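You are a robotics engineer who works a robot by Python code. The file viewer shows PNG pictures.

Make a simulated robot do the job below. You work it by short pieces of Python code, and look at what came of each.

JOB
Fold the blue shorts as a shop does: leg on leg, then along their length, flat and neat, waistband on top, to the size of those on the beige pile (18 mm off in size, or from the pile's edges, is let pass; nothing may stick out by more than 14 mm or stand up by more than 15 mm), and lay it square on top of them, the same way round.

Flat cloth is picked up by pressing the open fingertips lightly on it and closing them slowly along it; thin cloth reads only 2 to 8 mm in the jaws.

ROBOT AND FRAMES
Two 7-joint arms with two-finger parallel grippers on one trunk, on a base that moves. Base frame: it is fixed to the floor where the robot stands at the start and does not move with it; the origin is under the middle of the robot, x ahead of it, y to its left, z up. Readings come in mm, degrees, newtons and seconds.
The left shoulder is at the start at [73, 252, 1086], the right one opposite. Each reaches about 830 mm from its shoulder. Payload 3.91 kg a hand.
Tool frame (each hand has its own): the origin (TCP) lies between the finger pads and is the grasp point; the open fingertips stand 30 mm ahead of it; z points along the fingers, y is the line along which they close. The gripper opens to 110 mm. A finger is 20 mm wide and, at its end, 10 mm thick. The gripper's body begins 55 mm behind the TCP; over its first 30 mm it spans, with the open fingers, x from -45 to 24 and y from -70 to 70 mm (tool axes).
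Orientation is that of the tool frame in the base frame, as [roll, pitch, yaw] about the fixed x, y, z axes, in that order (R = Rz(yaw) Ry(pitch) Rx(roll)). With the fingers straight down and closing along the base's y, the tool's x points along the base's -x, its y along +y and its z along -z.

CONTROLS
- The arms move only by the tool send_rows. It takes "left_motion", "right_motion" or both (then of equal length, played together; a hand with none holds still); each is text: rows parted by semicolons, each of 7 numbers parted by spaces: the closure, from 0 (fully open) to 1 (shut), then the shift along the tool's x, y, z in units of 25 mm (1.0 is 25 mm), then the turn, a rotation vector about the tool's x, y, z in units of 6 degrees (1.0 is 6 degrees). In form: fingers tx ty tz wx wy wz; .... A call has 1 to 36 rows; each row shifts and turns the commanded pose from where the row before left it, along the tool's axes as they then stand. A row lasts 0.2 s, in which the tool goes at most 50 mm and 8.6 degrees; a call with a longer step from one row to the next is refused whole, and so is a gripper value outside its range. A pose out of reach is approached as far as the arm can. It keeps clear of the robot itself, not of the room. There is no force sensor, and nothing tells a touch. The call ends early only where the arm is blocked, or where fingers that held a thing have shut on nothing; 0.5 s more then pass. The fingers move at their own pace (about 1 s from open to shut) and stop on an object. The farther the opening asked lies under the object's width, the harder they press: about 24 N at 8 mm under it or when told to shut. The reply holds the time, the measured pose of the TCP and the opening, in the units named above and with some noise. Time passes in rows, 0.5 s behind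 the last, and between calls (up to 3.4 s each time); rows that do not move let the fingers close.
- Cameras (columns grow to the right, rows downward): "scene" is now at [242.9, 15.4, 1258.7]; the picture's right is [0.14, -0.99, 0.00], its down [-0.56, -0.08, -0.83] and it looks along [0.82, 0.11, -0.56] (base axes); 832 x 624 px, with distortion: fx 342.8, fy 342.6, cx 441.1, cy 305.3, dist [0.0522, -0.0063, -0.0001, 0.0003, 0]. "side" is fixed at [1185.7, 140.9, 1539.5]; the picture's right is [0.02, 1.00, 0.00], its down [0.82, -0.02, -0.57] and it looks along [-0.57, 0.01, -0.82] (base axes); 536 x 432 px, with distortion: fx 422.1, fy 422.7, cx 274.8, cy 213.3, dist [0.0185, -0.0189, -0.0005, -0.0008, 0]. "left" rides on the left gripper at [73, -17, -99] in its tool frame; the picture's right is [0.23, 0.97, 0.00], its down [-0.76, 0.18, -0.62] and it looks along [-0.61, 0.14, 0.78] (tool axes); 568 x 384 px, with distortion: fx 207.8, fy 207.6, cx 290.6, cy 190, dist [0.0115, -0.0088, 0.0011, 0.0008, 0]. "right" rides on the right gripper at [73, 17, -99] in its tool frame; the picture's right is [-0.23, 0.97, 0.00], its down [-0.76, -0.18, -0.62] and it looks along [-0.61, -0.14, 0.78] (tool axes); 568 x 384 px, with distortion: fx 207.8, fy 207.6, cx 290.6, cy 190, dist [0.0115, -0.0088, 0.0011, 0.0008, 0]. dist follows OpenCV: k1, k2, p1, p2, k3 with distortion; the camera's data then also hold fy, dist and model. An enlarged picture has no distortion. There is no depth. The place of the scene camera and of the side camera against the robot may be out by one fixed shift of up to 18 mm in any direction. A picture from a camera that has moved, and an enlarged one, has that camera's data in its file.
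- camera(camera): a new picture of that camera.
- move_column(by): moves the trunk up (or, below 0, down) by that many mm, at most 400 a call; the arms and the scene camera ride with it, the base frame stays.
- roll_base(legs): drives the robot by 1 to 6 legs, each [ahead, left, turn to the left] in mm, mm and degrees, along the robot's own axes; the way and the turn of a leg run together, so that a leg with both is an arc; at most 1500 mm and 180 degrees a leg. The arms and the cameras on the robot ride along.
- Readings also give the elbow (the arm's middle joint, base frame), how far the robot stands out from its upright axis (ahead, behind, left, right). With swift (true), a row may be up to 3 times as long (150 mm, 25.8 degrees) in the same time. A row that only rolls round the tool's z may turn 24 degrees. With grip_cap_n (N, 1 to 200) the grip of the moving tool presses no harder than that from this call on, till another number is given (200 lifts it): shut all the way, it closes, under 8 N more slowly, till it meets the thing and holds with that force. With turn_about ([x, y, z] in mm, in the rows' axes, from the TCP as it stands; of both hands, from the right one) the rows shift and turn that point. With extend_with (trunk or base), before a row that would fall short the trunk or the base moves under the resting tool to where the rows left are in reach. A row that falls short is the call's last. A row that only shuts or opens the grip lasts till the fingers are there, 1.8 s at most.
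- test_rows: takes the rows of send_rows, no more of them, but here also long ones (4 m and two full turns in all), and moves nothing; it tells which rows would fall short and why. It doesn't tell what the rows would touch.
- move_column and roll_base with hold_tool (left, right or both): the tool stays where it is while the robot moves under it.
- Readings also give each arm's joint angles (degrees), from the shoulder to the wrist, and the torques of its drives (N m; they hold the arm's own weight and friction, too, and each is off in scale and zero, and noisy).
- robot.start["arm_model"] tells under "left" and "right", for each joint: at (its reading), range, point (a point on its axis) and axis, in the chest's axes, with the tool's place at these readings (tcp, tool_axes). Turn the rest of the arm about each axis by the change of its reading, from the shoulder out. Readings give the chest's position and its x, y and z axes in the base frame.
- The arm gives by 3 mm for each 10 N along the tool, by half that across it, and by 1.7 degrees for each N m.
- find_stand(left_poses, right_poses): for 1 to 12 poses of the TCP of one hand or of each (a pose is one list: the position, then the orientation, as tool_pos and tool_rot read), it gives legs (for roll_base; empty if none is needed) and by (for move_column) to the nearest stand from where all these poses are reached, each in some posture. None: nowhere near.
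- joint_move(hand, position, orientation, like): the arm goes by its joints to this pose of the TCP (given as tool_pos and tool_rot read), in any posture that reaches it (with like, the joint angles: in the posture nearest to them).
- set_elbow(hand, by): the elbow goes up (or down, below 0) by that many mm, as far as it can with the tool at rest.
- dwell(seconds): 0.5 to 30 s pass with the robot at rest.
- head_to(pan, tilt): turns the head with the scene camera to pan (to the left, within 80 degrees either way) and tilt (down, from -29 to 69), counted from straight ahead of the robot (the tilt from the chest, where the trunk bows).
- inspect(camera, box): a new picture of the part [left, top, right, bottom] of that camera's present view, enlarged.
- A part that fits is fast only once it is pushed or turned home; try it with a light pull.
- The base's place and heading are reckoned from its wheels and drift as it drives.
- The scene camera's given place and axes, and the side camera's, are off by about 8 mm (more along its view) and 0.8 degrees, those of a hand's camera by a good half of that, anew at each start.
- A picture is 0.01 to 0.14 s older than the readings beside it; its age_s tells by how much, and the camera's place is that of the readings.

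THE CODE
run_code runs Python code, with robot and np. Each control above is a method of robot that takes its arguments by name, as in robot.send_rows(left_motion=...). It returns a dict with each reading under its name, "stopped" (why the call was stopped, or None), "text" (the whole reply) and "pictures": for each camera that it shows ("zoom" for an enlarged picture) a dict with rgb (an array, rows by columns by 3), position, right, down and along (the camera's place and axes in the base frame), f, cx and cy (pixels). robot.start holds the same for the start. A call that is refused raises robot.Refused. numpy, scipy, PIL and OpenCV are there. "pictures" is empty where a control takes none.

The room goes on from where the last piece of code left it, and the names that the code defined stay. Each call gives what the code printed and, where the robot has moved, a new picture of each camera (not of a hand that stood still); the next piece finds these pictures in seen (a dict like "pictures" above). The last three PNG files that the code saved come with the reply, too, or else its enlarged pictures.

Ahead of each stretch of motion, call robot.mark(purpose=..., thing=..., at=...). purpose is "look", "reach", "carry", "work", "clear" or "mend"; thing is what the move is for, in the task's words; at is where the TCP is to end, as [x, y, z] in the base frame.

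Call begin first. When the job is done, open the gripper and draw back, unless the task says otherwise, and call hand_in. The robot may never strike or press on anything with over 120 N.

Request:
begin()

```text
The code runs in /workdir/runs/start0.
time_s: 0.0
left_tool_pos: [529.8, 323.0, 1052.6]
left_tool_rot: [179.8, 0.1, 179.6]
left_grip_width: 109.8
left_joint angles: [149.9, 51.4, -104.7, 92.2, 108.0, -97.8, 39.3]
left_joint torques: [15.21, -2.28, 9.26, -3.44, -0.17, 0.16, -0.17]
left_elbow: [278.0, 494.0, 1191.9]
right_tool_pos: [296.2, -57.2, 972.8]
right_tool_rot: [-180.0, 0.3, -179.9]
right_grip_width: 109.8
right_joint angles: [123.1, 21.0, -75.6, 134.2, 102.1, -99.4, 114.4]
right_joint torques: [15.11, 1.28, 7.15, -0.46, -0.02, 0.21, -0.28]
right_elbow: [394.0, -343.9, 1107.0]
trunk travel left (down, up): [-350.0, 164.0]
robot x, y, heading: [-3.1, 0.3, -0.3]
stands out: [580.0, 310.0, 570.0, 420.0]
chest position: [55.8, -0.1, 1096.4]
chest axes: [[0.8596, 0.0, -0.5109], [0.0, 1.0, 0.0], [0.5109, 0.0, 0.8596]]
head pan, tilt: [7.9, 34.1]
at 0 s; pictures: scene, right, left, side
```

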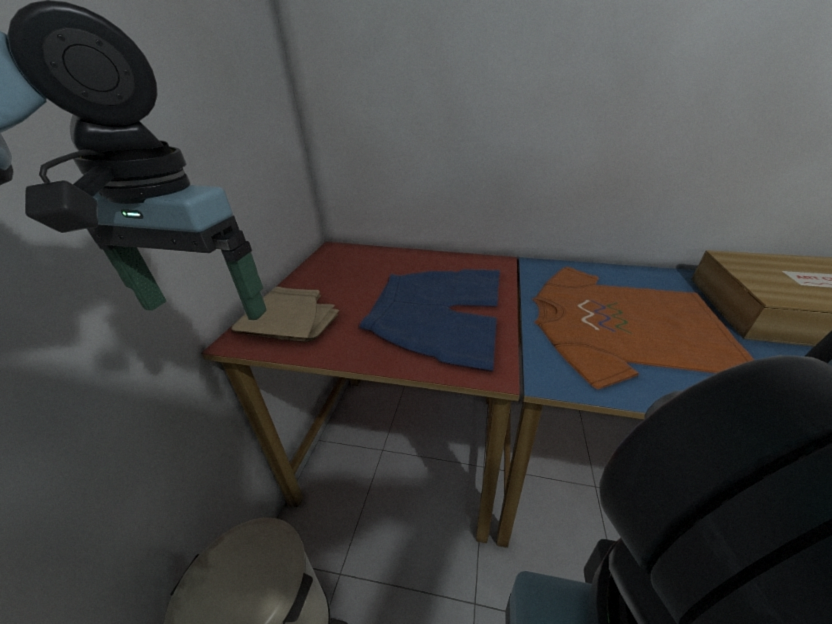

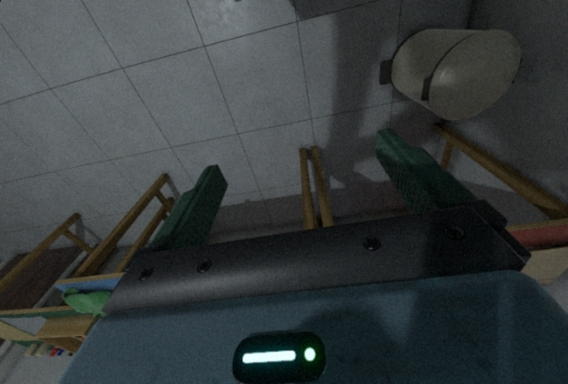

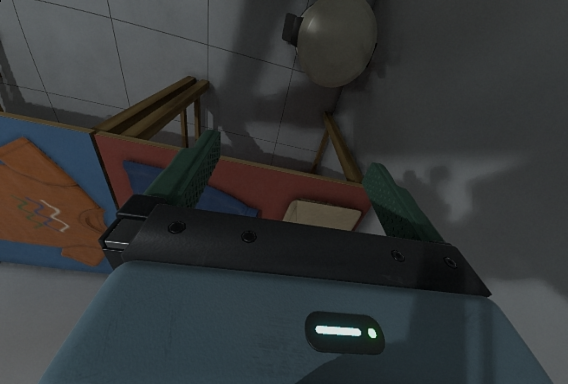

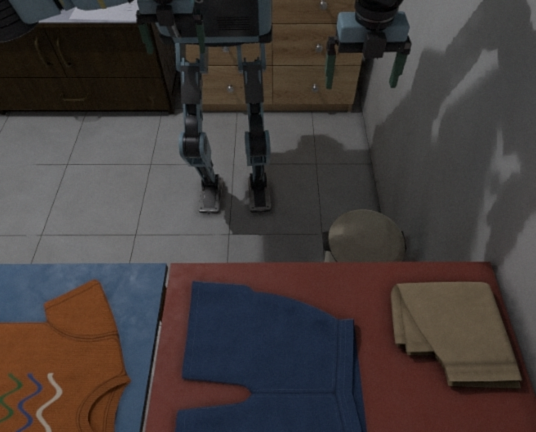

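```python
import json
print({k:(v if k not in('pictures',) else list(v.keys())) for k,v in robot.start.items() if k!='text'})
r=robot.inspect(camera='scene',box=[200,230,540,410])
z1=r['pictures']['zoom']; print({k:v for k,v in z1.items() if k!='rgb'}, z1['rgb'].shape)
r=robot.inspect(camera='side',box=[370,260,536,410])
z2=r['pictures']['zoom']; print({k:v for k,v in z2.items() if k!='rgb'}, z2['rgb'].shape)
r=robot.inspect(camera='side',box=[160,255,390,432])
z3=r['pictures']['zoom']; print({k:v for k,v in z3.items() if k!='rgb'}, z3['rgb'].shape)
```

```text
{'stopped': None, 'time_s': 0.0, 'left_tool_pos': [529.8, 323.0, 1052.6], 'left_tool_rot': [179.8, 0.1, 179.6], 'left_grip_width': 109.8, 'left_joint angles': [149.9, 51.4, -104.7, 92.2, 108.0, -97.8, 39.3], 'left_joint torques': [15.21, -2.28, 9.26, -3.44, -0.17, 0.16, -0.17], 'left_elbow': [278.0, 494.0, 1191.9], 'right_tool_pos': [296.2, -57.2, 972.8], 'right_tool_rot': [-180.0, 0.3, -179.9], 'right_grip_width': 109.8, 'right_joint angles': [123.1, 21.0, -75.6, 134.2, 102.1, -99.4, 114.4], 'right_joint torques': [15.11, 1.28, 7.15, -0.46, -0.02, 0.21, -0.28], 'right_elbow': [394.0, -343.9, 1107.0], 'trunk travel left (down, up)': [-350.0, 164.0], 'robot x, y, heading': [-3.1, 0.3, -0.3], 'stands out': [580.0, 310.0, 570.0, 420.0], 'chest position': [55.8, -0.1, 1096.4], 'chest axes': [[0.8596, 0.0, -0.5109], [0.0, 1.0, 0.0], [0.5109, 0.0, 0.8596]], 'head pan, tilt': [7.9, 34.1], 'pictures': ['scene', 'right', 'left', 'side'], 'arm_model': {'left': {'at': [149.91, 51.4, -104.71, 92.21, 107.97, -97.79, 39.28], 'range': [[-66.0, 170.0], [-23.0, 147.0], [-147.0, 147.0], [2.0, 144.0], [-164.0, 164.0], [-115.0, 115.0], [-172.0, 172.0]], 'point': [[20.0, 182.0, 0.0], [20.0, 252.0, 0.0], [51.2, 330.0, 53.9], [142.1, 494.0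, 195.5], [209.8, 454.5, 261.9], [332.2, 322.2, 367.5], [360.4, 322.4, 320.3]], 'axis': [[0.0, -1.0, 0.0], [-0.8653, 0.0, 0.5013], [-0.3128, -0.7815, -0.5398], [0.7374, 0.1585, -0.6566], [-0.5862, 0.6331, -0.5055], [-0.5467, -0.7696, -0.3299], [-0.5129, -0.0036, 0.8584]], 'slides': [False, False, False, False, False, False, False], 'tcp': [429.7, 322.9, 204.4], 'tool_axes': [[-0.8584, 0.0071, -0.5129], [0.0042, 1.0, 0.0067], [0.5129, 0.0036, -0.8584]]}, 'right': {'at': [123.07, 21.0, -75.59, 134.25, 102.05, -99.43, 114.4], 'range': [[-66.0, 170.0], [-23.0, 147.0], [-147.0, 147.0], [2.0, 144.0], [-164.0, 164.0], [-115.0, 115.0], [-172.0, 172.0]], 'point': [[20.0, -182.0, 0.0], [20.0, -252.0, 0.0], [98.1, -287.8, 50.9], [285.0, -344.1, 181.5], [262.3, -244.7, 193.9], [171.5, -57.1, 179.1], [199.9, -57.1, 132.0]], 'axis': [[0.0, -1.0, 0.0], [0.5457, 0.0, -0.838], [0.7823, -0.3584, 0.5095], [-0.6033, -0.2323, 0.7629], [-0.4348, 0.8978, -0.0704], [0.7798, 0.4144, 0.4691], [0.5155, 0.0, -0.8569]], 'slides': [False, False, False, False, False, False, False], 'tcp': [269.4, -57.1, 16.3], 'tool_axes': [[-0.8569, -0.0015, -0.5155], [-0.0012, 1.0, -0.0008], [0.5155, 0.0, -0.8569]]}}}
{'position': array([ 242.9,   15.4, 1258.7]), 'right': array([ 0.1372, -0.9905,  0.    ]), 'down': array([-0.5557, -0.0769, -0.8278]), 'along': array([ 0.82  ,  0.1135, -0.561 ]), 'f': 853.4, 'cx': 586.8, 'cy': 277.3, 'age_s': 0.037} (627, 832, 3)
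{'position': array([1185.7,  140.9, 1539.5]), 'right': array([0.0249, 0.9997, 0.    ]), 'down': array([ 0.8196, -0.0204, -0.5725]), 'along': array([-0.5724,  0.0143, -0.8199]), 'f': 1225.4, 'cx': -248.5, 'cy': -135.2, 'age_s': 0.033} (434, 536, 3)
{'position': array([1185.7,  140.9, 1539.5]), 'right': array([0.0249, 0.9997, 0.    ]), 'down': array([ 0.8196, -0.0204, -0.5725]), 'along': array([-0.5724,  0.0143, -0.8199]), 'f': 984.8, 'cx': 267.3, 'cy': -83.4, 'age_s': 0.033} (434, 536, 3)
at 0 s; pictures: 002_zoom.png, 003_zoom.png, 004_zoom.png
```

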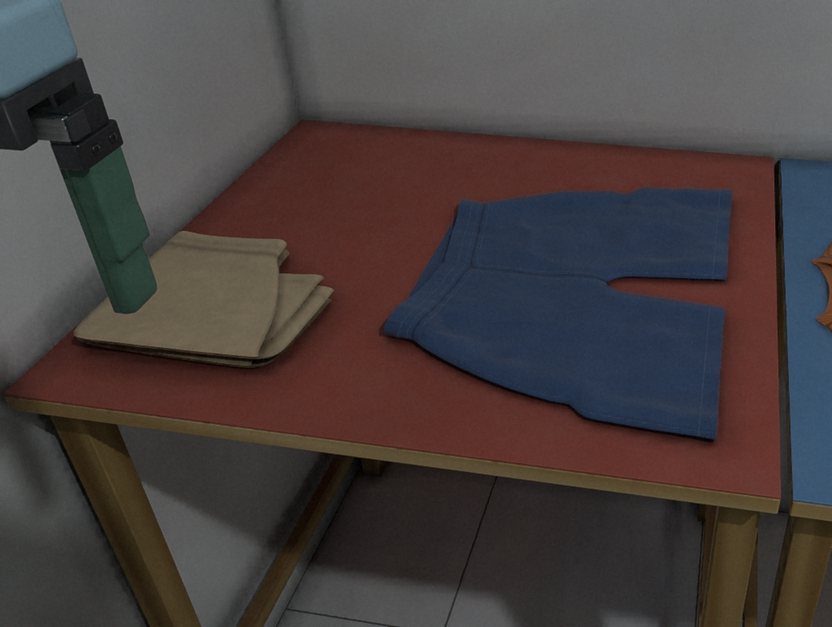

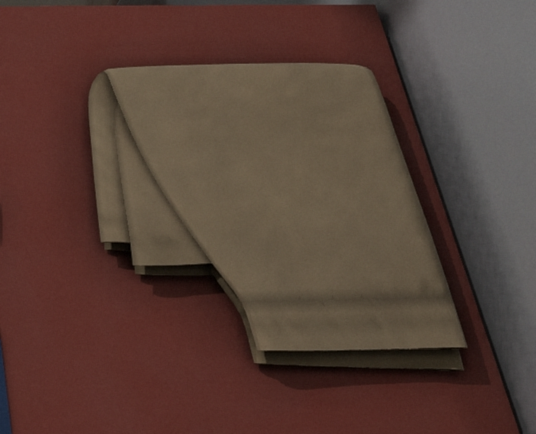

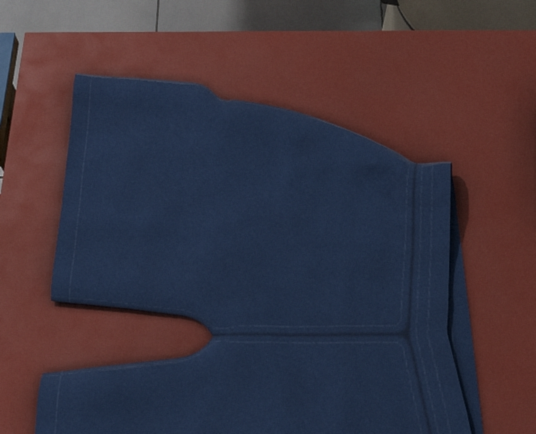

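```python
import cv2
from PIL import Image
def ray(c,u,v):
    if 'dist' in c and c.get('dist') is not None:
        K=np.array([[c['f'],0,c['cx']],[0,c.get('fy',c['f']),c['cy']],[0,0,1]])
        p=cv2.undistortPoints(np.array([[[u,v]]],float),K,np.array(c['dist'],float))[0,0]
    else:
        p=[(u-c['cx'])/c['f'],(v-c['cy'])/c['f']]
    d=np.array(c['right'])*p[0]+np.array(c['down'])*p[1]+np.array(c['along'])
    return np.array(c['position'],float),d/np.linalg.norm(d)
def onz(c,u,v,z):
    o,d=ray(c,u,v); return o+d*(z-o[2])/d[2]
def tri(*obs):
    A=np.zeros((3,3));b=np.zeros(3);R=[]
    for c,u,v in obs:
        o,d=ray(c,u,v);M=np.eye(3)-np.outer(d,d);A+=M;b+=M@o;R.append((o,M))
    p=np.linalg.solve(A,b)
    return p.round(1),[round(float(np.linalg.norm(M@(p-o))),1) for o,M in R]
def proj(c,P):
    P=np.atleast_2d(np.array(P,float))-np.array(c['position'])
    x=P@np.array(c['right']);y=P@np.array(c['down']);z=P@np.array(c['along'])
    x=x/z;y=y/z
    if c.get('dist') is not None:
        k1,k2,p1,p2,k3=c['dist'];r2=x*x+y*y;f=1+k1*r2+k2*r2*r2+k3*r2**3
        x,y=x*f+2*p1*x*y+p2*(r2+2*x*x),y*f+p1*(r2+2*y*y)+2*p2*x*y
    return np.stack([c['f']*x+c['cx'],c.get('fy',c['f'])*y+c['cy']],1)
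np.set_printoptions(suppress=True,precision=1,linewidth=150)
print({k:v for k,v in robot.start['pictures']['scene'].items() if k!='rgb'})
print('hem near outer',tri((z1,716,438),(z3,75,74)))
print('hem near inner',tri((z1,725,308),(z3,52,300)))
print('hem far inner',tri((z1,728,279),(z3,41,375)))
print('crotch',tri((z1,606,283),(z3,213,335)))
print('waist near',tri((z1,383,326),(z3,451,163)))
print('table corner',tri((z1,780,499),(z3,25,33)))
print('table corner L',tri((z1,4,394),(z2,375,6)))
print('pile waist in',tri((z1,286,240),(z2,254,350)))
print('pile waist out',tri((z1,183,231),(z2,467,347)))
print('pile hem',tri((z1,323,275),(z2,134,266)))
print('pile hem2',tri((z1,333,289),(z2,102,242)))
r=robot.inspect(camera='scene',box=[225,275,350,350]);z4=r['pictures']['zoom']
r=robot.inspect(camera='scene',box=[350,255,510,380]);z5=r['pictures']['zoom']
r=robot.inspect(camera='side',box=[380,320,470,400]);z6=r['pictures']['zoom']
```

```text
{'position': array([ 242.9,   15.4, 1258.7]), 'right': array([ 0.1, -1. ,  0. ]), 'down': array([-0.6, -0.1, -0.8]), 'along': array([ 0.8,  0.1, -0.6]), 'f': 342.8, 'cx': 441.1, 'cy': 305.3, 'fy': 342.6, 'dist': array([ 0.1, -0. , -0. ,  0. ,  0. ]), 'model': 'radial', 'age_s': 0.037}
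hem near outer (array([788.2, -22.7, 727.7]), [0.4, 0.4])
hem near inner (array([983.8, -27.1, 725.8]), [2.3, 2.3])
hem far inner (array([1038.6,  -30. ,  726.2]), [2.5, 2.5])
crotch (array([1013.2,  101.9,  726. ]), [1.2, 1.2])
waist near (array([884.4, 305.9, 741.9]), [2.9, 2.9])
table corner (array([738.2, -76.4, 714.8]), [0.2, 0.2])
table corner L (array([755.5, 624.4, 725.9]), [4.9, 4.9])
pile waist in (array([1005.9,  457.6,  754.5]), [4.4, 4.4])
pile waist out (array([1008.5,  585.5,  755. ]), [1.6, 1.6])
pile hem (array([952.3, 394.7, 749.4]), [3.0, 3.0])
pile hem2 (array([935.1, 378. , 744.8]), [2.5, 2.5])
at 0 s; pictures: 005_zoom.png, 006_zoom.png, 007_zoom.png
```

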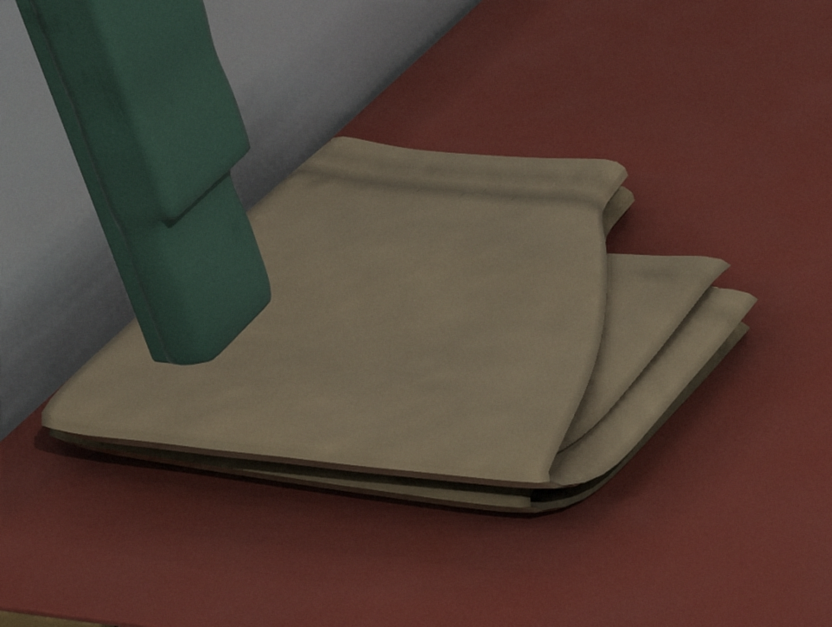

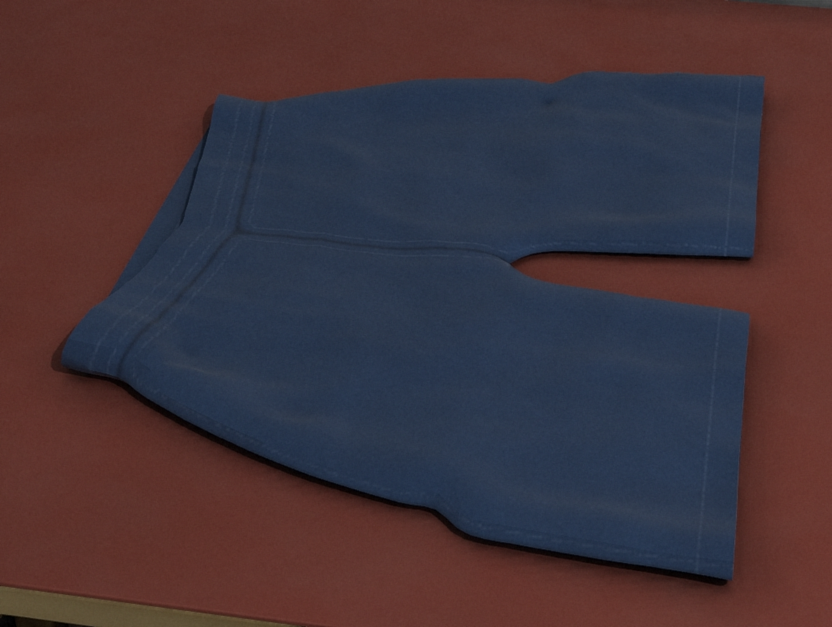

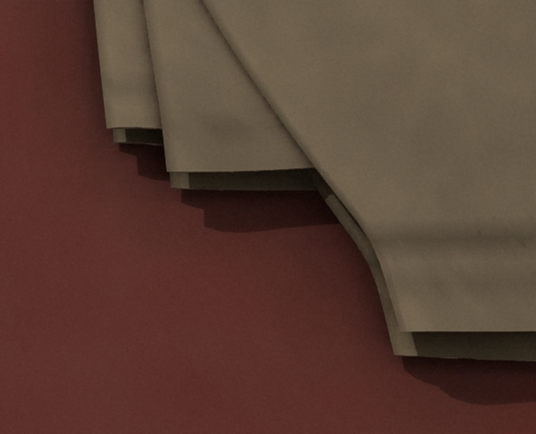

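```python
def ortho(c,z,x0=700,x1=1300,y0=-120,y1=660,s=1.5,gain=1.6,grid=True):
    # picture: up = +x, left = +y
    H=int((x1-x0)*s);W=int((y1-y0)*s)
    X=x1-(np.arange(H)+.5)/s;Y=y1-(np.arange(W)+.5)/s
    XX,YY=np.meshgrid(X,Y,indexing='ij')
    uv=proj(c,np.stack([XX.ravel(),YY.ravel(),np.full(XX.size,z)],1)).astype(np.float32)
    im=cv2.remap(c['rgb'],uv[:,0].reshape(H,W),uv[:,1].reshape(H,W),cv2.INTER_CUBIC)
    im=np.clip(im*gain,0,255).astype(np.uint8)
    if grid:
        ov=im.copy()
        for x in range(int(np.ceil(x0/50)*50),x1,50):
            v=int((x1-x)*s);cv2.line(ov,(0,v),(W,v),(255,255,255),1);cv2.putText(im,str(x),(2,v-2),0,.4,(255,255,0),1);cv2.putText(ov,str(x),(2,v-2),0,.4,(255,255,0),1)
        for y in range(int(np.ceil(y0/50)*50),y1,50):
            u=int((y1-y)*s);cv2.line(ov,(u,0),(u,H),(255,255,255),1);cv2.putText(im,str(y),(u+2,12),0,.4,(255,255,0),1);cv2.putText(ov,str(y),(u+2,12),0,.4,(255,255,0),1)
        im=cv2.addWeighted(im,.75,ov,.25,0)
    return im
def save(im,n): Image.fromarray(im).save(n)
S0=robot.start['pictures']
save(ortho(z1,726),'o_scene.png')
save(ortho(S0['side'],726),'o_side.png')
save(ortho(z2,752,760,1060,340,640,s=3),'o_pile.png')
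```

```text
at 0 s; pictures: o_scene.png, o_side.png, o_pile.png
```

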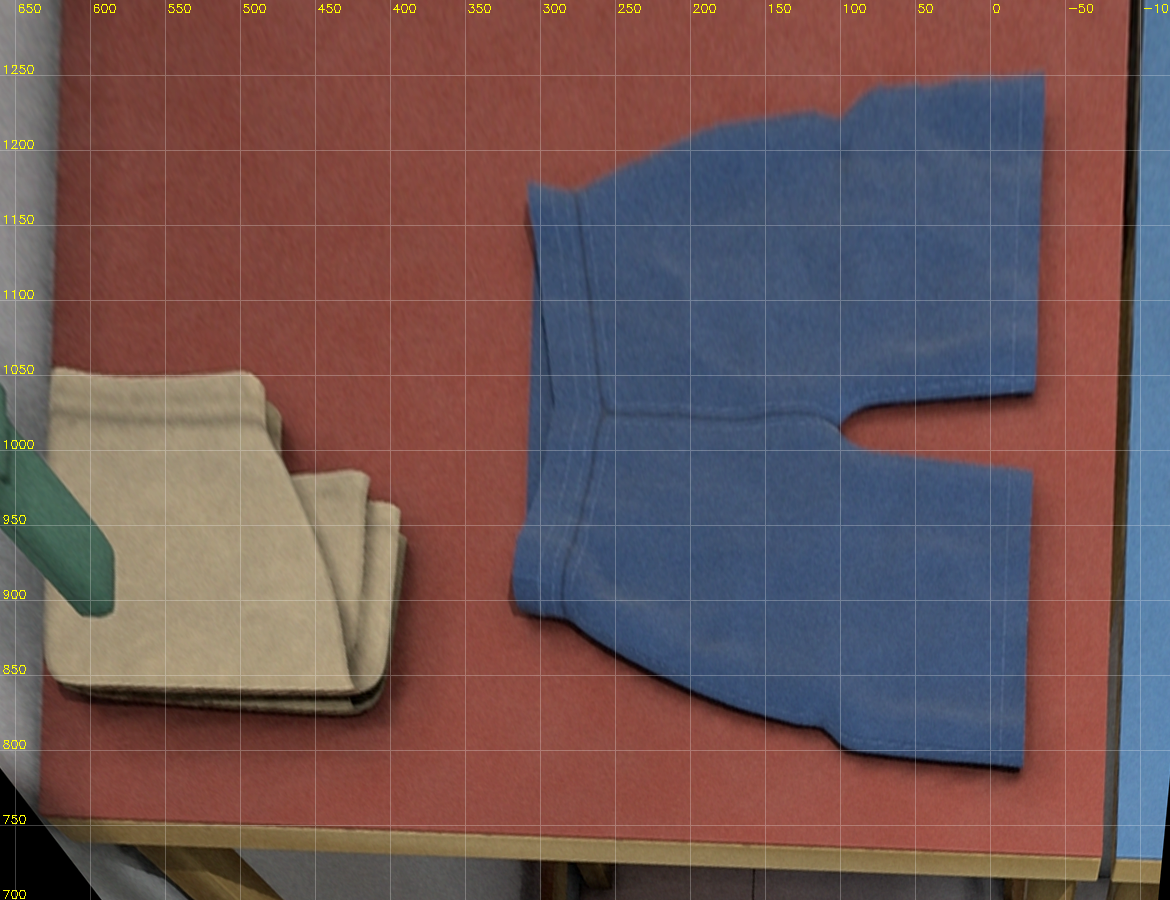

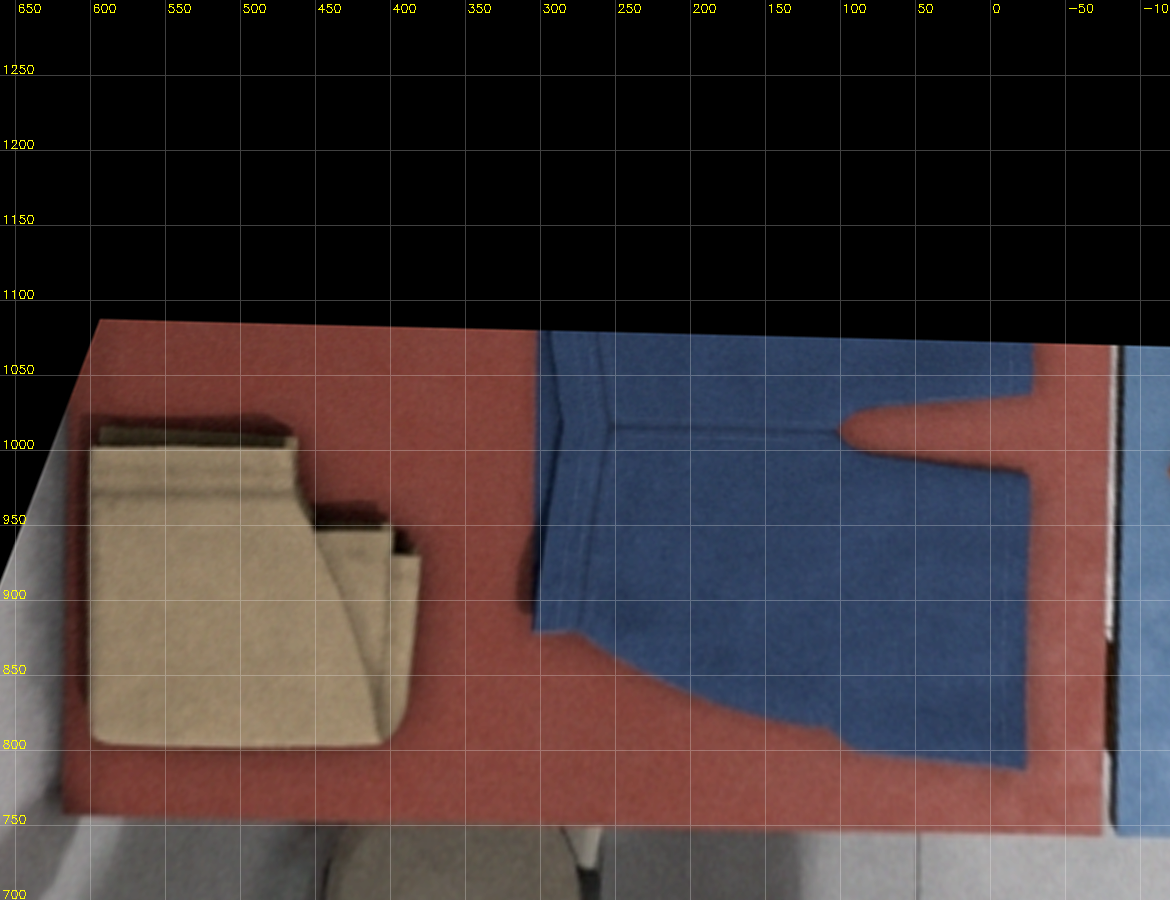

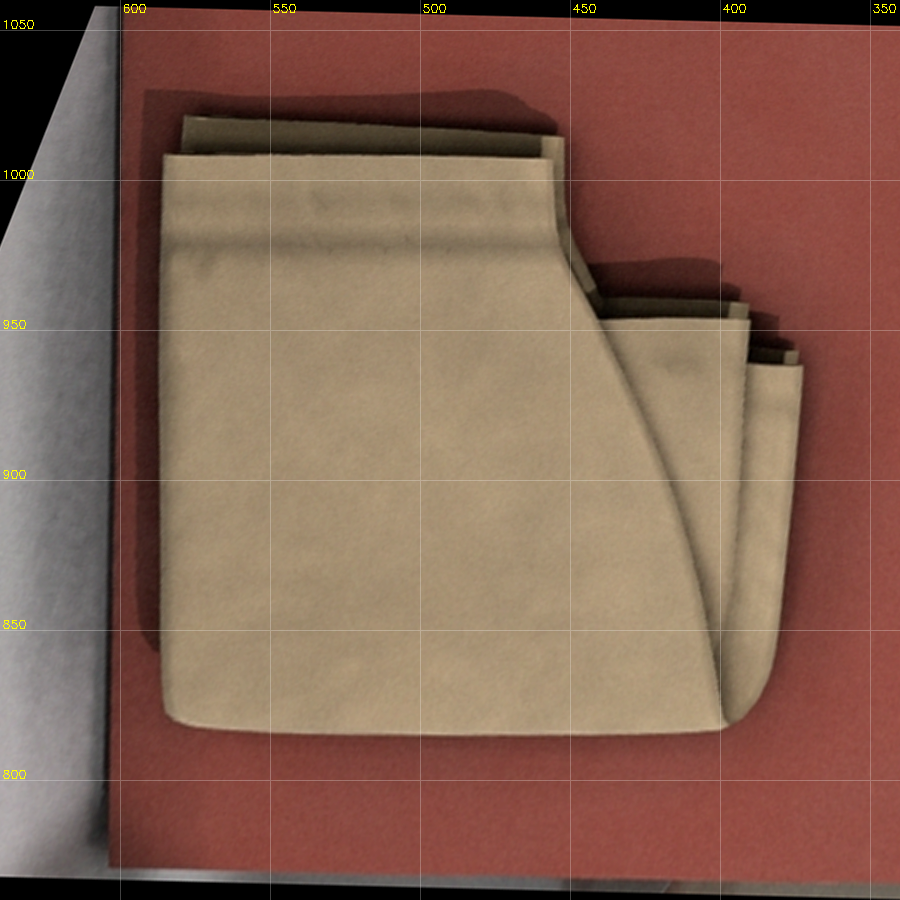

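```python
sc=S0['scene'];sd=S0['side'];lc=S0['left'];rc=S0['right']
print('wall floor side',[onz(sd,u,v,0) for u,v in [(363,115),(372,180),(378,208)]])
print('wall floor scene',[onz(sc,u,v,0) for u,v in [(283,510),(345,395)]])
print('legs',onz(sc,294,503,0),onz(sc,483,541,0),onz(sc,503,546,0))
print('feet',[onz(sd,u,v,0) for u,v in [(198,212),(220,212),(249,211),(271,211)]])
print('bin lid',tri((sd,366,236),(lc,340,38)),tri((sd,366,236),(rc,476,72)))
for z in (250,300,350): print(z,[onz(sd,u,v,z) for u,v in [(329,240),(404,240),(366,210),(323,240)]])
print('table far',onz(sc,327,242,720),onz(sc,518,257,720))
# fingertips in the fixed cameras
from scipy.spatial.transform import Rotation as Rot
def RM(rpy): return Rot.from_euler('xyz',rpy,degrees=True).as_matrix()
def tips(st,h):
    p=np.array(st[h+'_tool_pos']);R=RM(st[h+'_tool_rot']);w=st[h+'_grip_width']
    return np.array([p+R@np.array([0,s*(w/2+5),30]) for s in(-1,1)])
for h in('left','right'): print(h,proj(sd,tips(robot.start,h)),proj(sc,tips(robot.start,h)))
print(robot.find_stand(left_poses=[[1140,288,750,180,0,-90],[890,290,760,180,0,-90]],right_poses=[[1232,-18,750,180,0,90],[795,-10,760,180,0,90]]))
print(robot.find_stand(left_poses=[[1140,288,750,180,0,90],[890,290,760,180,0,90]],right_poses=[[1232,-18,750,180,0,-90],[795,-10,760,180,0,-90]]))
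r=robot.inspect(camera='side',box=[120,0,420,270])
r=robot.inspect(camera='side',box=[310,20,420,110]);z7=r['pictures']['zoom'];print(proj(z7,tips(robot.start,'left')))
```

```text
wall floor side [array([-511.7,  651.1,    0. ]), array([-68.3, 629.6,   0. ]), array([ 93.6, 631.2,   0. ])]
wall floor scene [array([767.4, 635.8,   0. ]), array([1276.4,  614.2,    0. ])]
legs [793.2 610.   -0. ] [763.8 -48.2   0. ] [ 759.3 -111.4    0. ]
feet [array([  95.4, -174. ,    0. ]), array([ 97.8, -76.1,   0. ]), array([95.6, 52.9,  0. ]), array([ 98. , 151.1,  -0. ])]
bin lid (array([457. , 462.6, 354.3]), [2.4, 2.4]) (array([460.7, 463.2, 368.3]), [7.4, 7.4])
250 [array([406.3, 353.9, 250. ]), array([412.9, 621.1, 250. ]), array([279. , 505.2, 250. ]), array([405.8, 332.5, 250. ])]
300 [array([436.5, 345.6, 300. ]), array([442.9, 602.4, 300. ]), array([314.1, 491.1, 300. ]), array([436., 325., 300.])]
350 [array([466.7, 337.3, 350. ]), array([472.8, 583.8, 350. ]), array([349.3, 477. , 350. ]), array([466.2, 317.6, 350. ])]
table far [1397.   614.4  720. ] [1367.8 -102.1  720. ]
left [[330.7  84.2]
 [393.8  83.2]] [[260.1 320.5]
 [161.4 311.6]]
right [[155.4  50.3]
 [206.6  49.6]] [[689.  737.4]
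 [473.9 687.1]]
{'stopped': None, 'text': 'legs: None\nby: None', 'legs': None, 'by': None, 'pictures': {}}
{'stopped': None, 'text': 'legs: None\nby: None', 'legs': None, 'by': None, 'pictures': {}}
[[102.  308.6]
 [407.2 304.2]]
at 0 s; pictures: scene, side, 010_zoom.png, 011_zoom.png
```

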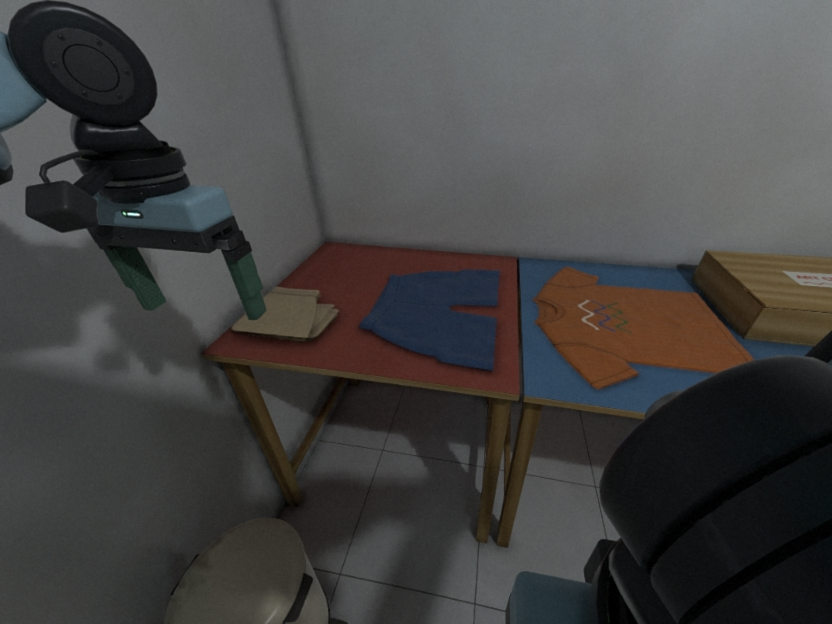

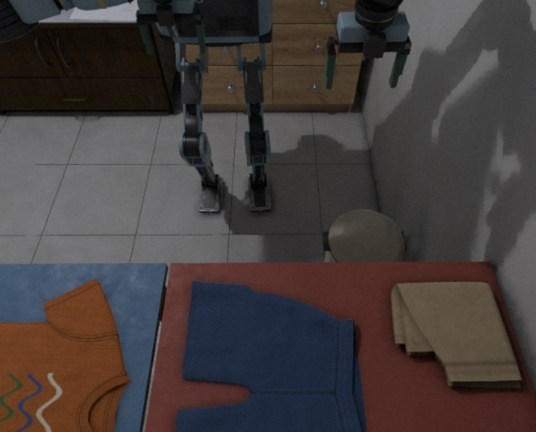

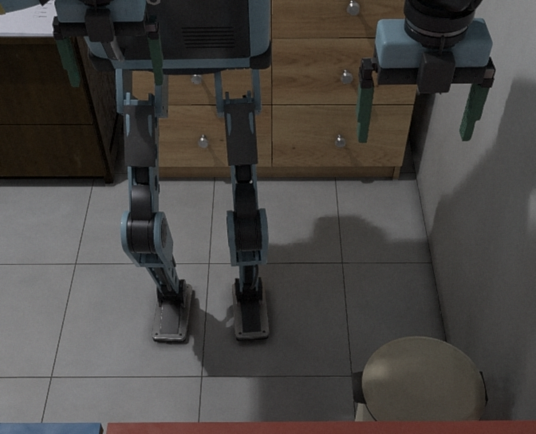

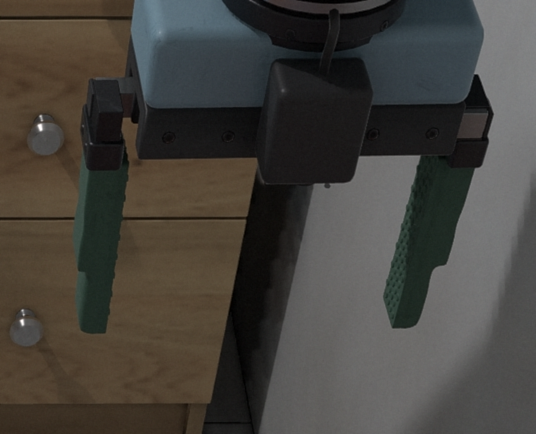

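```python
AM=robot.start['arm_model']
def fk(h,q,chest):
    m=AM[h];Rr=np.eye(3);t=np.zeros(3);pts=[]
    for i in range(7):
        a=np.array(m['axis'][i]);a/=np.linalg.norm(a);p=np.array(m['point'][i])
        pts.append(Rr@p+t)
        Ri=Rot.from_rotvec(a*np.radians(q[i]-m['at'][i])).as_matrix()
        t=Rr@(p-Ri@p)+t;Rr=Rr@Ri
    cp,cR=chest
    P=cp+cR@(Rr@np.array(m['tcp'])+t);R=cR@Rr@np.array(m['tool_axes']).T
    return P,R,np.array([cp+cR@p for p in pts])
def chest_of(st): return np.array(st['chest position']),np.array(st['chest axes']).T
for h in('left','right'):
    P,R,pts=fk(h,robot.start[h+'_joint angles'],chest_of(robot.start));print(P,pts)
def ori(zdir,xhint):
    z=np.array(zdir,float);z/=np.linalg.norm(z);x=np.array(xhint,float);x-=z*(x@z);x/=np.linalg.norm(x)
    return np.stack([x,np.cross(z,x),z],1)
def rpy(R): return list(Rot.from_matrix(R).as_euler('xyz',degrees=True))
def tiltx(a): return [np.sin(np.radians(a)),0,-np.cos(np.radians(a))]
for tl in (0,15,30):
  for xh in([0,1,0],[0,-1,0],[-1,0,0]):
    R=ori(tiltx(tl),xh)
    a=robot.find_stand(right_poses=[[1232,-18,750]+rpy(R)]);b=robot.find_stand(left_poses=[[1140,288,750]+rpy(R)])
    print(tl,xh,'R',a['legs'],a['by'],'L',b['legs'],b['by'])
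```

```text
[ 529.5  322.8 1052.6] [[  73.   181.9 1086.2]
 [  73.   251.9 1086.2]
 [ 127.4  329.9 1116.6]
 [ 277.8  493.9 1191.8]
 [ 370.   454.4 1214.3]
 [ 529.2  322.1 1242.6]
 [ 529.3  322.3 1187.6]]
[295.8 -57.1 972.9] [[  73.  -182.1 1086.2]
 [  73.  -252.1 1086.2]
 [ 166.1 -287.9 1090.1]
 [ 393.5 -344.2 1107. ]
 [ 380.4 -244.8 1129.2]
 [ 294.9  -57.1 1162.9]
 [ 295.3  -57.1 1107.9]]
0 [0, 1, 0] R [[450.0, -75.0, 0.0], [0.0, 0.0, 60.0]] -200.0 L [[450.0, -75.0, 0.0], [0.0, 0.0, -30.0]] -200.0
0 [0, -1, 0] R [[450.0, -75.0, 0.0], [0.0, 0.0, 60.0]] -200.0 L [[450.0, -75.0, 0.0], [0.0, 0.0, -30.0]] -200.0
0 [-1, 0, 0] R [[450.0, -75.0, 0.0], [0.0, 0.0, 60.0]] -200.0 L [[450.0, -75.0, 0.0], [0.0, 0.0, -30.0]] -200.0
15 [0, 1, 0] R [[450.0, -75.0, 0.0], [0.0, 0.0, 60.0]] 0.0 L [[450.0, -75.0, 0.0], [0.0, 0.0, -15.0]] -100.0
15 [0, -1, 0] R [[450.0, -75.0, 0.0], [0.0, 0.0, 60.0]] 0.0 L [[450.0, -75.0, 0.0], [0.0, 0.0, -15.0]] -100.0
15 [-1, 0, 0] R [[450.0, -75.0, 0.0], [0.0, 0.0, 60.0]] 0.0 L [[450.0, -75.0, 0.0], [0.0, 0.0, -15.0]] -100.0
30 [0, 1, 0] R [[450.0, -75.0, 0.0], [0.0, 0.0, 30.0]] -200.0 L [[450.0, -75.0, 0.0]] -200.0
30 [0, -1, 0] R [[450.0, -75.0, 0.0], [0.0, 0.0, 30.0]] -200.0 L [[450.0, -75.0, 0.0]] -200.0
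30 [-1, 0, 0] R [[450.0, -75.0, 0.0], [0.0, 0.0, 30.0]] -200.0 L [[450.0, -75.0, 0.0]] -200.0
at 0 s; pictures: scene, side
```

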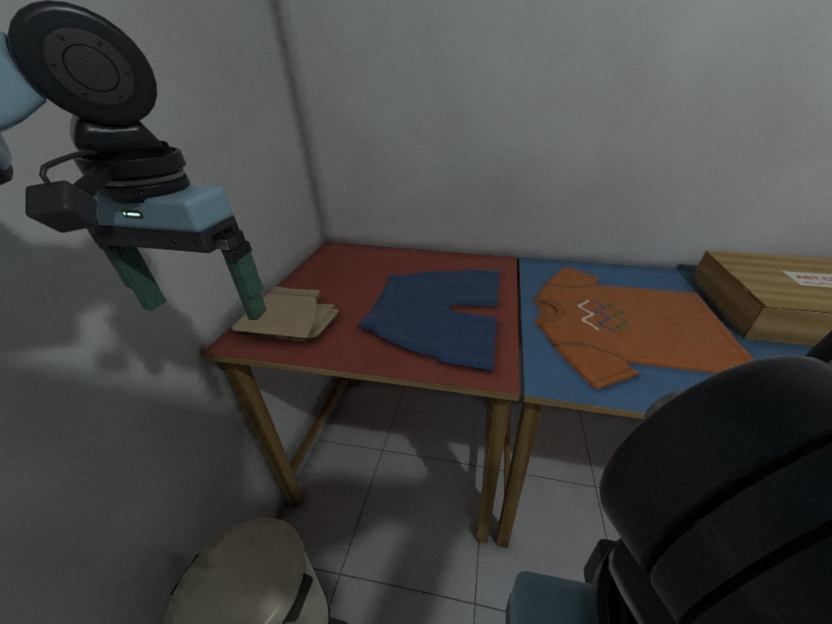

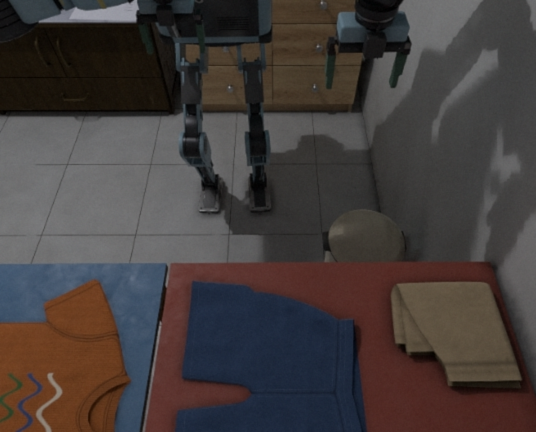

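```python
from scipy.optimize import least_squares
def chest_at(x,y,hd,base=None):
    cp,cR=chest_of(robot.start);Rz=Rot.from_euler('z',hd,degrees=True).as_matrix()
    return np.array([x,y,0])+Rz@(cp-np.array([-3.1,0,0])),Rz@cR
def ik(h,P,R,chest,q0,w=0.002):
    rg=np.array(AM[h]['range']);q0=np.clip(np.array(q0,float),rg[:,0]+1,rg[:,1]-1)
    def f(q):
        p,r,_=fk(h,q,chest)
        return np.r_[p-P,Rot.from_matrix(r@R.T).as_rotvec()*300,w*10*(q-q0)]
    s=least_squares(f,q0,bounds=(rg[:,0],rg[:,1]),max_nfev=60)
    return s.x,np.linalg.norm(s.fun[:6]),fk(h,s.x,chest)[2][3]
ch=chest_at(560,70,10)
for h,pts in(('left',[([1040,300,900],0),([1140,288,750],0),([1015,290,880],15),([890,290,755],30)]),('right',[([1100,-40,900],0),([1232,-18,750],0),([1015,-15,960],15),([795,-10,755],30)])):
  for xh in([0,1,0],[0,-1,0]):
    q=robot.start[h+'_joint angles']
    q,e,el=ik(h,np.array(pts[0][0]),ori([0,0,-1],np.array(xh)+[-1,0,0]),ch,q)
    for P,t in pts:
        q,e,el=ik(h,np.array(P),ori(tiltx(t),xh),ch,q);print(h,xh,P,q,round(e,1),el)
```

```text
left [0, 1, 0] [1040, 300, 900] [ 131.3   33.5 -103.1  102.    97.2  -81.2  -33.1] 0.0 [ 849.   538.5 1133.6]
left [0, 1, 0] [1140, 288, 750] [ 114.5   16.3 -107.1   66.    92.2  -70.4  -49.8] 0.0 [ 899.5  452.4 1042. ]
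left [0, 1, 0] [1015, 290, 880] [ 127.7   39.  -102.2  118.9   76.5  -75.6  -17.7] 0.0 [ 830.6  562.9 1113.6]
left [0, 1, 0] [890, 290, 755] [ 103.4   45.7 -114.6  141.9   22.3  -81.5    8.3] 0.0 [786.4 588.1 999. ]
left [0, -1, 0] [1040, 300, 900] [ 137.9   31.7 -111.9  102.   102.1  -75.   145.8] 0.0 [ 848.3  530.3 1163.6]
left [0, -1, 0] [1140, 288, 750] [ 118.4   14.9 -114.5   66.    98.6  -66.2  129.8] 0.0 [ 903.9  446.3 1060.1]
left [0, -1, 0] [1015, 290, 880] [ 134.7   37.3 -110.4  118.9   79.3  -69.6  163.6] 0.0 [ 831.7  556.  1143.9]
left [0, -1, 0] [890, 290, 755] [ 79.6  49.2 -89.6 141.9  19.6 -87.7 172. ] 0.0 [729.5 591.4 928.4]
right [0, 1, 0] [1100, -40, 900] [113.9  42.7 -80.4 104.6  86.4 -96.  161.3] 0.0 [ 973.6 -320.  1059.7]
right [0, 1, 0] [1232, -18, 750] [104.6  22.6 -86.3  57.2  78.8 -79.9 135.1] 0.0 [ 998.2 -210.5  999.7]
right [0, 1, 0] [1015, -15, 960] [  98.2   38.6  -53.9  127.3   72.1 -115.   172. ] 29.6 [ 968.6 -305.4  997.3]
right [0, 1, 0] [795, -10, 755] [  23.6   21.4  -71.8  144.   -34.7 -115.   156.7] 24.8 [ 665.3 -263.9  767.3]
right [0, -1, 0] [1100, -40, 900] [116.9  42.9 -84.4 104.6  88.1 -93.6 -18.6] 0.0 [ 973.9 -321.  1071.6]
right [0, -1, 0] [1232, -18, 750] [106.2  22.6 -89.6  57.1  81.4 -78.4 -44.7] 0.0 [1000.  -210.3 1006.2]
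right [0, -1, 0] [1015, -15, 960] [123.4  42.9 -81.4 129.3  83.1 -98.4   5.1] 0.0 [ 973.9 -320.7 1102.8]
right [0, -1, 0] [795, -10, 755] [  99.7    4.  -130.8  144.    34.7 -115.    68.7] 24.7 [ 978.4 -112.5  948. ]
at 0 s; pictures: none, as the robot has not moved
```

```python
from scipy.spatial.transform import Slerp
ST=dict(robot.start)
def pose(h,st=None):
    st=st or ST
    return np.array(st[h+'_tool_pos'],float),RM(st[h+'_tool_rot'])
CMD={h:pose(h) for h in('left','right')}
GRIP={'left':0.,'right':0.}
def clo(w): return float(np.clip(1-w/110.,0,1))
def ease(n):
    t=np.arange(1,n+1)/n
    return 0.5*t+0.5*(3*t*t-2*t**3) if n>2 else t
def seg(a,b,n,g0,g1=None,e=True):
    g1=g0 if g1 is None else g1
    s=ease(n) if e else np.arange(1,n+1)/n
    sl=Slerp([0,1],Rot.from_matrix([a[1],b[1]]))
    return [(a[0]+(b[0]-a[0])*t,sl(min(t,1)).as_matrix(),g0+(g1-g0)*t) for t in s]
def rows(start,path):
    p,R=start;out=[]
    for P,Q,g in path:
        t=R.T@(P-p)/25;w=np.degrees(Rot.from_matrix(R.T@Q).as_rotvec())/6
        out.append('%.3f %.4f %.4f %.4f %.4f %.4f %.4f'%(g,*t,*w));p,R=P,Q
    return '; '.join(out)
def show(r):
    for k in('stopped','time_s','left_tool_pos','left_tool_rot','left_grip_width','left_elbow','left_joint angles','left_joint torques','right_tool_pos','right_tool_rot','right_grip_width','right_elbow','right_joint angles','right_joint torques','robot x, y, heading','chest position','stands out'):
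        if k in r: print(k,r[k])
def go(left=None,right=None,test=False,quiet=False,**kw):
    global ST
    a={}
    if left: a['left_motion']=rows(CMD['left'],left)
    if right: a['right_motion']=rows(CMD['right'],right)
    if test:
        r=robot.test_rows(**a);print(r['text']);return r
    r=robot.send_rows(**a,**kw);ST=r
    for h,p in(('left',left),('right',right)):
        if p:
            CMD[h]=(p[-1][0].copy(),p[-1][1].copy());GRIP[h]=p[-1][2]
            m=pose(h)
            print(h,'pos',m[0],'err',m[0]-CMD[h][0],'ang',np.degrees(Rot.from_matrix(m[1]@CMD[h][1].T).as_rotvec()),'w',r[h+'_grip_width'],'elbow',r[h+'_elbow'])
    if r['stopped'] or not quiet: print('stopped',r['stopped'])
    return r
def sync():
    for h in CMD: CMD[h]=pose(h)
def Rz(a): return Rot.from_euler('z',a,degrees=True).as_matrix()
B=np.array([512,10,0.]);HD=10
def torobot(P,R): return Rz(-HD)@(np.array(P,float)-B),Rz(-HD)@R
RL=ori([0,0,-1],[0,1,0]);RR=ori([0,0,-1],[0,-1,0])
tl=torobot([1020,380,900],RL);tr=torobot([1090,-150,900],RR)
print(tl[0],tr[0])
pl=seg(CMD['left'],tl,16,0,clo(44));pr=seg(CMD['right'],tr,16,0,clo(44))
go(pl,pr,test=True)
ch=chest_at(512,10,10)
for h,R,pts in(('left',RL,[([1020,380,900],0),([1125,288,750],0),([1015,290,880],10),([895,290,755],25)]),('right',RR,[([1090,-150,900],0),([1215,-10,750],0),([1015,-15,960],10),([805,-10,755],25)])):
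    q=robot.start[h+'_joint angles']
    q,e,el=ik(h,np.array(pts[0][0]),ori([0,0,-1],R[:,0]+[-1,0,0]),ch,q)
    for P,t in pts:
        q,e,el=ik(h,np.array(P),ori(tiltx(t),R[:,0]),ch,q);print(h,P,q,round(e,1),el)
```

```text
[564.5 276.2 900. ] [ 541.4 -257.9  900. ]
every row is in reach
left [1020, 380, 900] [ 131.9   45.5 -105.7   91.7   97.7  -82.2  -55.4] 0.0 [ 752.2  528.8 1127.6]
left [1125, 288, 750] [ 113.5   16.2 -106.4   52.8   95.6  -71.2  -63.4] 0.0 [ 850.8  391.9 1036.4]
left [1015, 290, 880] [ 128.5   41.2 -103.4  104.5   85.4  -74.5  -35.9] 0.0 [ 773.2  512.  1115.8]
left [895, 290, 755] [ 107.5   54.9 -109.5  132.2   37.3  -67.8   -8.8] 0.0 [ 702.1  559.4 1027.3]
right [1090, -150, 900] [117.1  47.2 -84.3  98.   87.9 -93.3 -29.3] 0.0 [ 913.5 -402.5 1073.3]
right [1215, -10, 750] [107.    0.8 -88.4  22.3  83.4 -77.9 -57.9] 0.1 [ 945.2 -143.6 1008. ]
right [1015, -15, 960] [123.3  31.4 -82.4 110.7  85.2 -97.5  -1.6] 0.0 [ 950.9 -318.9 1103.7]
right [805, -10, 755] [  94.7   16.7 -109.7  138.6   35.3 -109.5   42.1] 0.0 [ 927.6 -242.4  933.9]
at 0 s; pictures: scene, side
```

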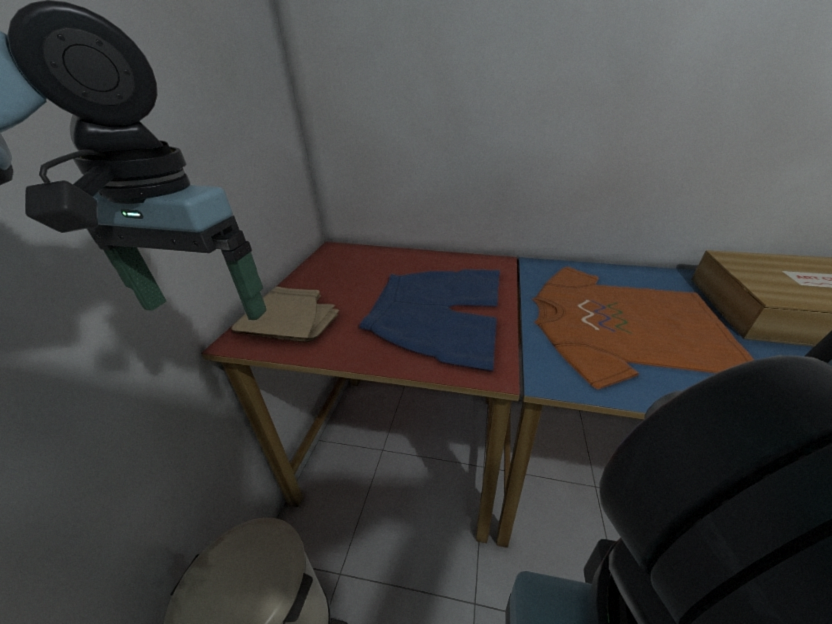

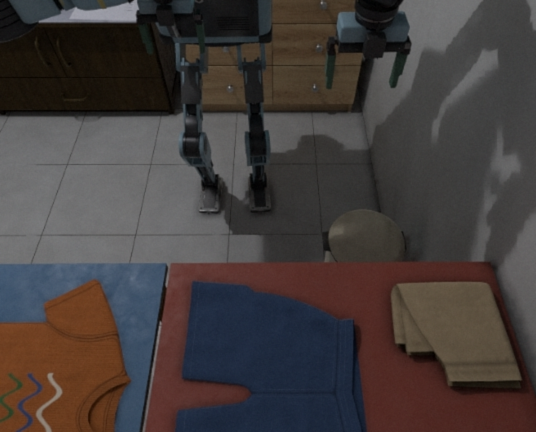

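```python
B=np.array([512,-20,0.]);HD=13
tl=torobot([1020,365,900],RL);tr=torobot([1090,-150,900],RR)
print(tl[0],tr[0])
pl=seg(CMD['left'],tl,16,0,clo(44));pr=seg(CMD['right'],tr,16,0,clo(44))
robot.mark(purpose='reach',thing='blue shorts',at=list(tr[0]))
r=go(pl,pr);show(r)
```

```text
[581.6 260.9 900. ] [ 533.9 -256.7  900. ]
left pos [582.  261.2 900.1] err [0.4 0.3 0.1] ang [-0.1 -0.1 -0.1] w 42.9 elbow [340.0, 450.0, 1123.0]
right pos [ 533.4 -257.3  900.4] err [-0.5 -0.6  0.4] ang [-0.1  0.  -0.1] w 42.9 elbow [319.0, -476.9, 1062.1]
stopped None
stopped None
time_s 4.0
left_tool_pos [582.0, 261.2, 900.1]
left_tool_rot [179.9, 0.1, 76.9]
left_grip_width 42.9
left_elbow [340.0, 450.0, 1123.0]
left_joint angles [130.2, 41.4, -103.8, 86.2, 97.7, -82.9, -59.6]
left_joint torques [18.32, 0.23, 9.66, -2.34, -0.21, 0.11, -0.09]
right_tool_pos [533.4, -257.3, 900.4]
right_tool_rot [-180.0, -0.1, -103.1]
right_grip_width 42.9
right_elbow [319.0, -476.9, 1062.1]
right_joint angles [113.9, 47.4, -80.0, 99.4, 86.2, -95.7, -25.6]
right_joint torques [18.41, 2.2, 9.04, 1.23, -0.1, 0.26, -0.32]
robot x, y, heading [-3.1, 0.3, -0.3]
chest position [55.8, -0.1, 1096.5]
stands out [640.0, 310.0, 530.0, 550.0]
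at 4 s; pictures: scene, right, left, side
```

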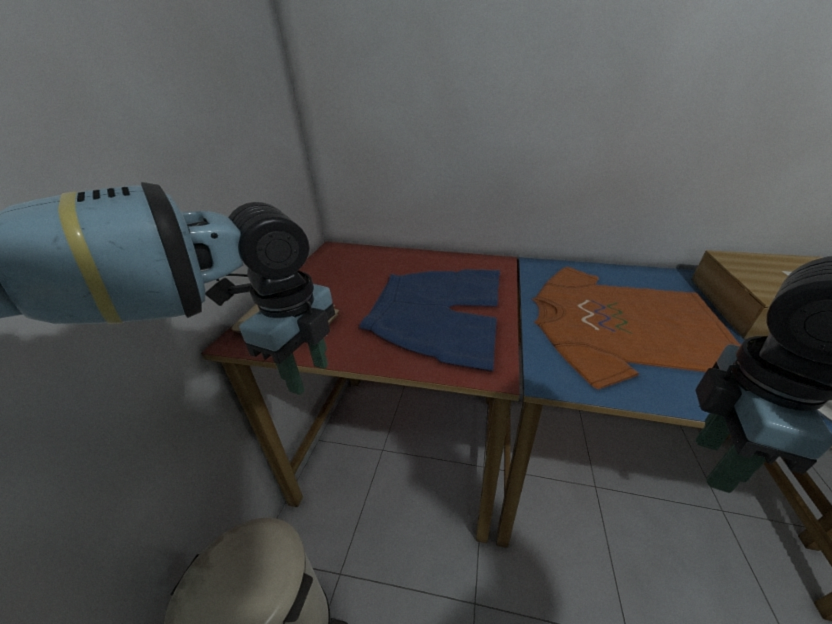

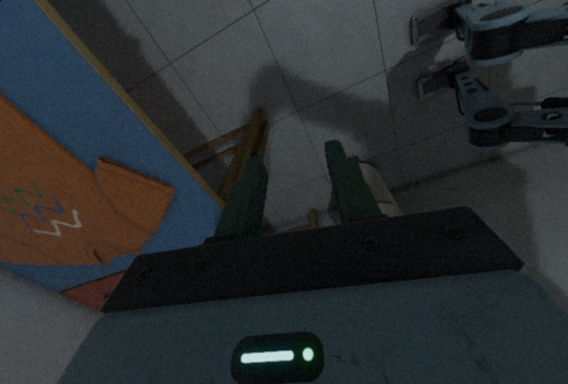

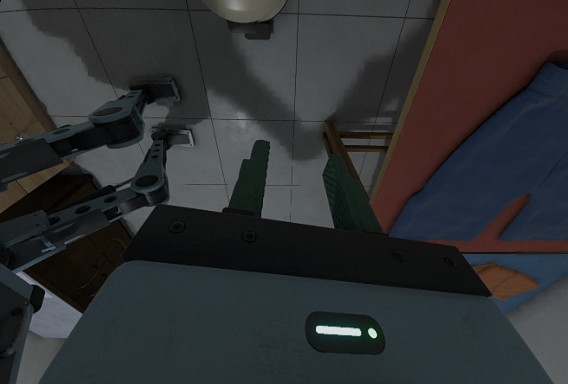

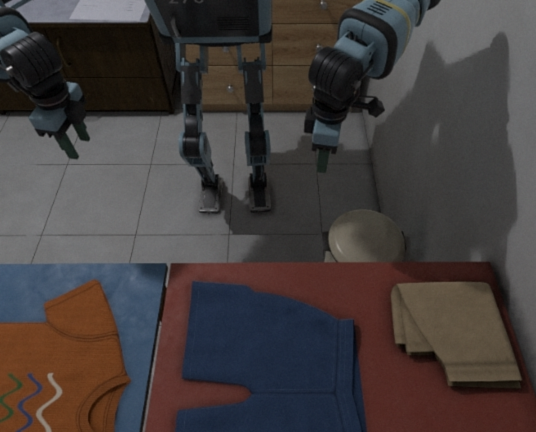

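```python
S1=dict(seen);sc1,lc1,rc1,sd1=S1['scene'],S1['left'],S1['right'],S1['side']
print('right knee',tri((lc1,150,180),(sd1,193.5,144)),tri((lc1,168,186),(rc1,467,40)))
print('left knee',tri((lc1,115,115),(rc1,490,113)),tri((lc1,143,125),(rc1,470,128)))
print('toe',onz(lc1,193,138,15),onz(lc1,178,90,15))
print('leg foot',onz(lc1,328,121,0),onz(rc1,259,110,0))
print('bin pedal',onz(lc1,258,38,20),onz(lc1,240,22,340))
print('table edge',[onz(lc1,u,v,720) for u,v in[(448,0),(379,205)]],[onz(rc1,u,v,720) for u,v in[(44,0),(224,205)]])
print('torso',[onz(lc1,42,295,z) for z in(700,750,800)], tri((lc1,42,295),(sd1,180,38)),tri((lc1,42,295),(sd1,268,38)))
print('hem corner',tri((lc1,390,232),(z3,75,74),(z1,716,438)),'waist',tri((lc1,548,62),(z3,451,163),(z1,383,326)))
r=robot.inspect(camera='left',box=[0,60,300,380])
r=robot.inspect(camera='left',box=[300,20,568,290]);zl1=r['pictures']['zoom']
```

```text
right knee (array([  27.8, -142.9,  345.1]), [8.8, 8.8]) (array([ 144.2, -119.8,  404.2]), [2.3, 2.3])
left knee (array([ 57.9, 122.6, 369.3]), [2.3, 2.3]) (array([150.4, 108.6, 416.3]), [7.5, 7.5])
toe [  91.2 -114.2   15. ] [ 91.1 109.9  15. ]
leg foot [765.3 -32.6   0. ] [ 773.9 -110.2    0. ]
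bin pedal [459.  294.2  20. ] [457.7 340.2 340. ]
table edge [array([738.3, 356.4, 720. ]), array([743.4,  78.5, 720. ])] [array([ 713.7, -456.1,  720. ]), array([ 722.8, -147.8,  720. ])]
torso [array([-192.8, -320.4,  700. ]), array([ -63.5, -210.5,  750. ]), array([  65.9, -100.7,  800. ])] (array([  41.4, -113.9,  800.1]), [9.7, 9.7]) (array([314.9, 138. , 936.7]), [39.6, 39.6])
hem corner (array([791.5, -19.3, 716.7]), [12.4, 9.4, 6.6]) waist (array([880.3, 306.6, 733.5]), [9.7, 2.5, 9.9])
at 4 s; pictures: 036_zoom.png, 037_zoom.png
```

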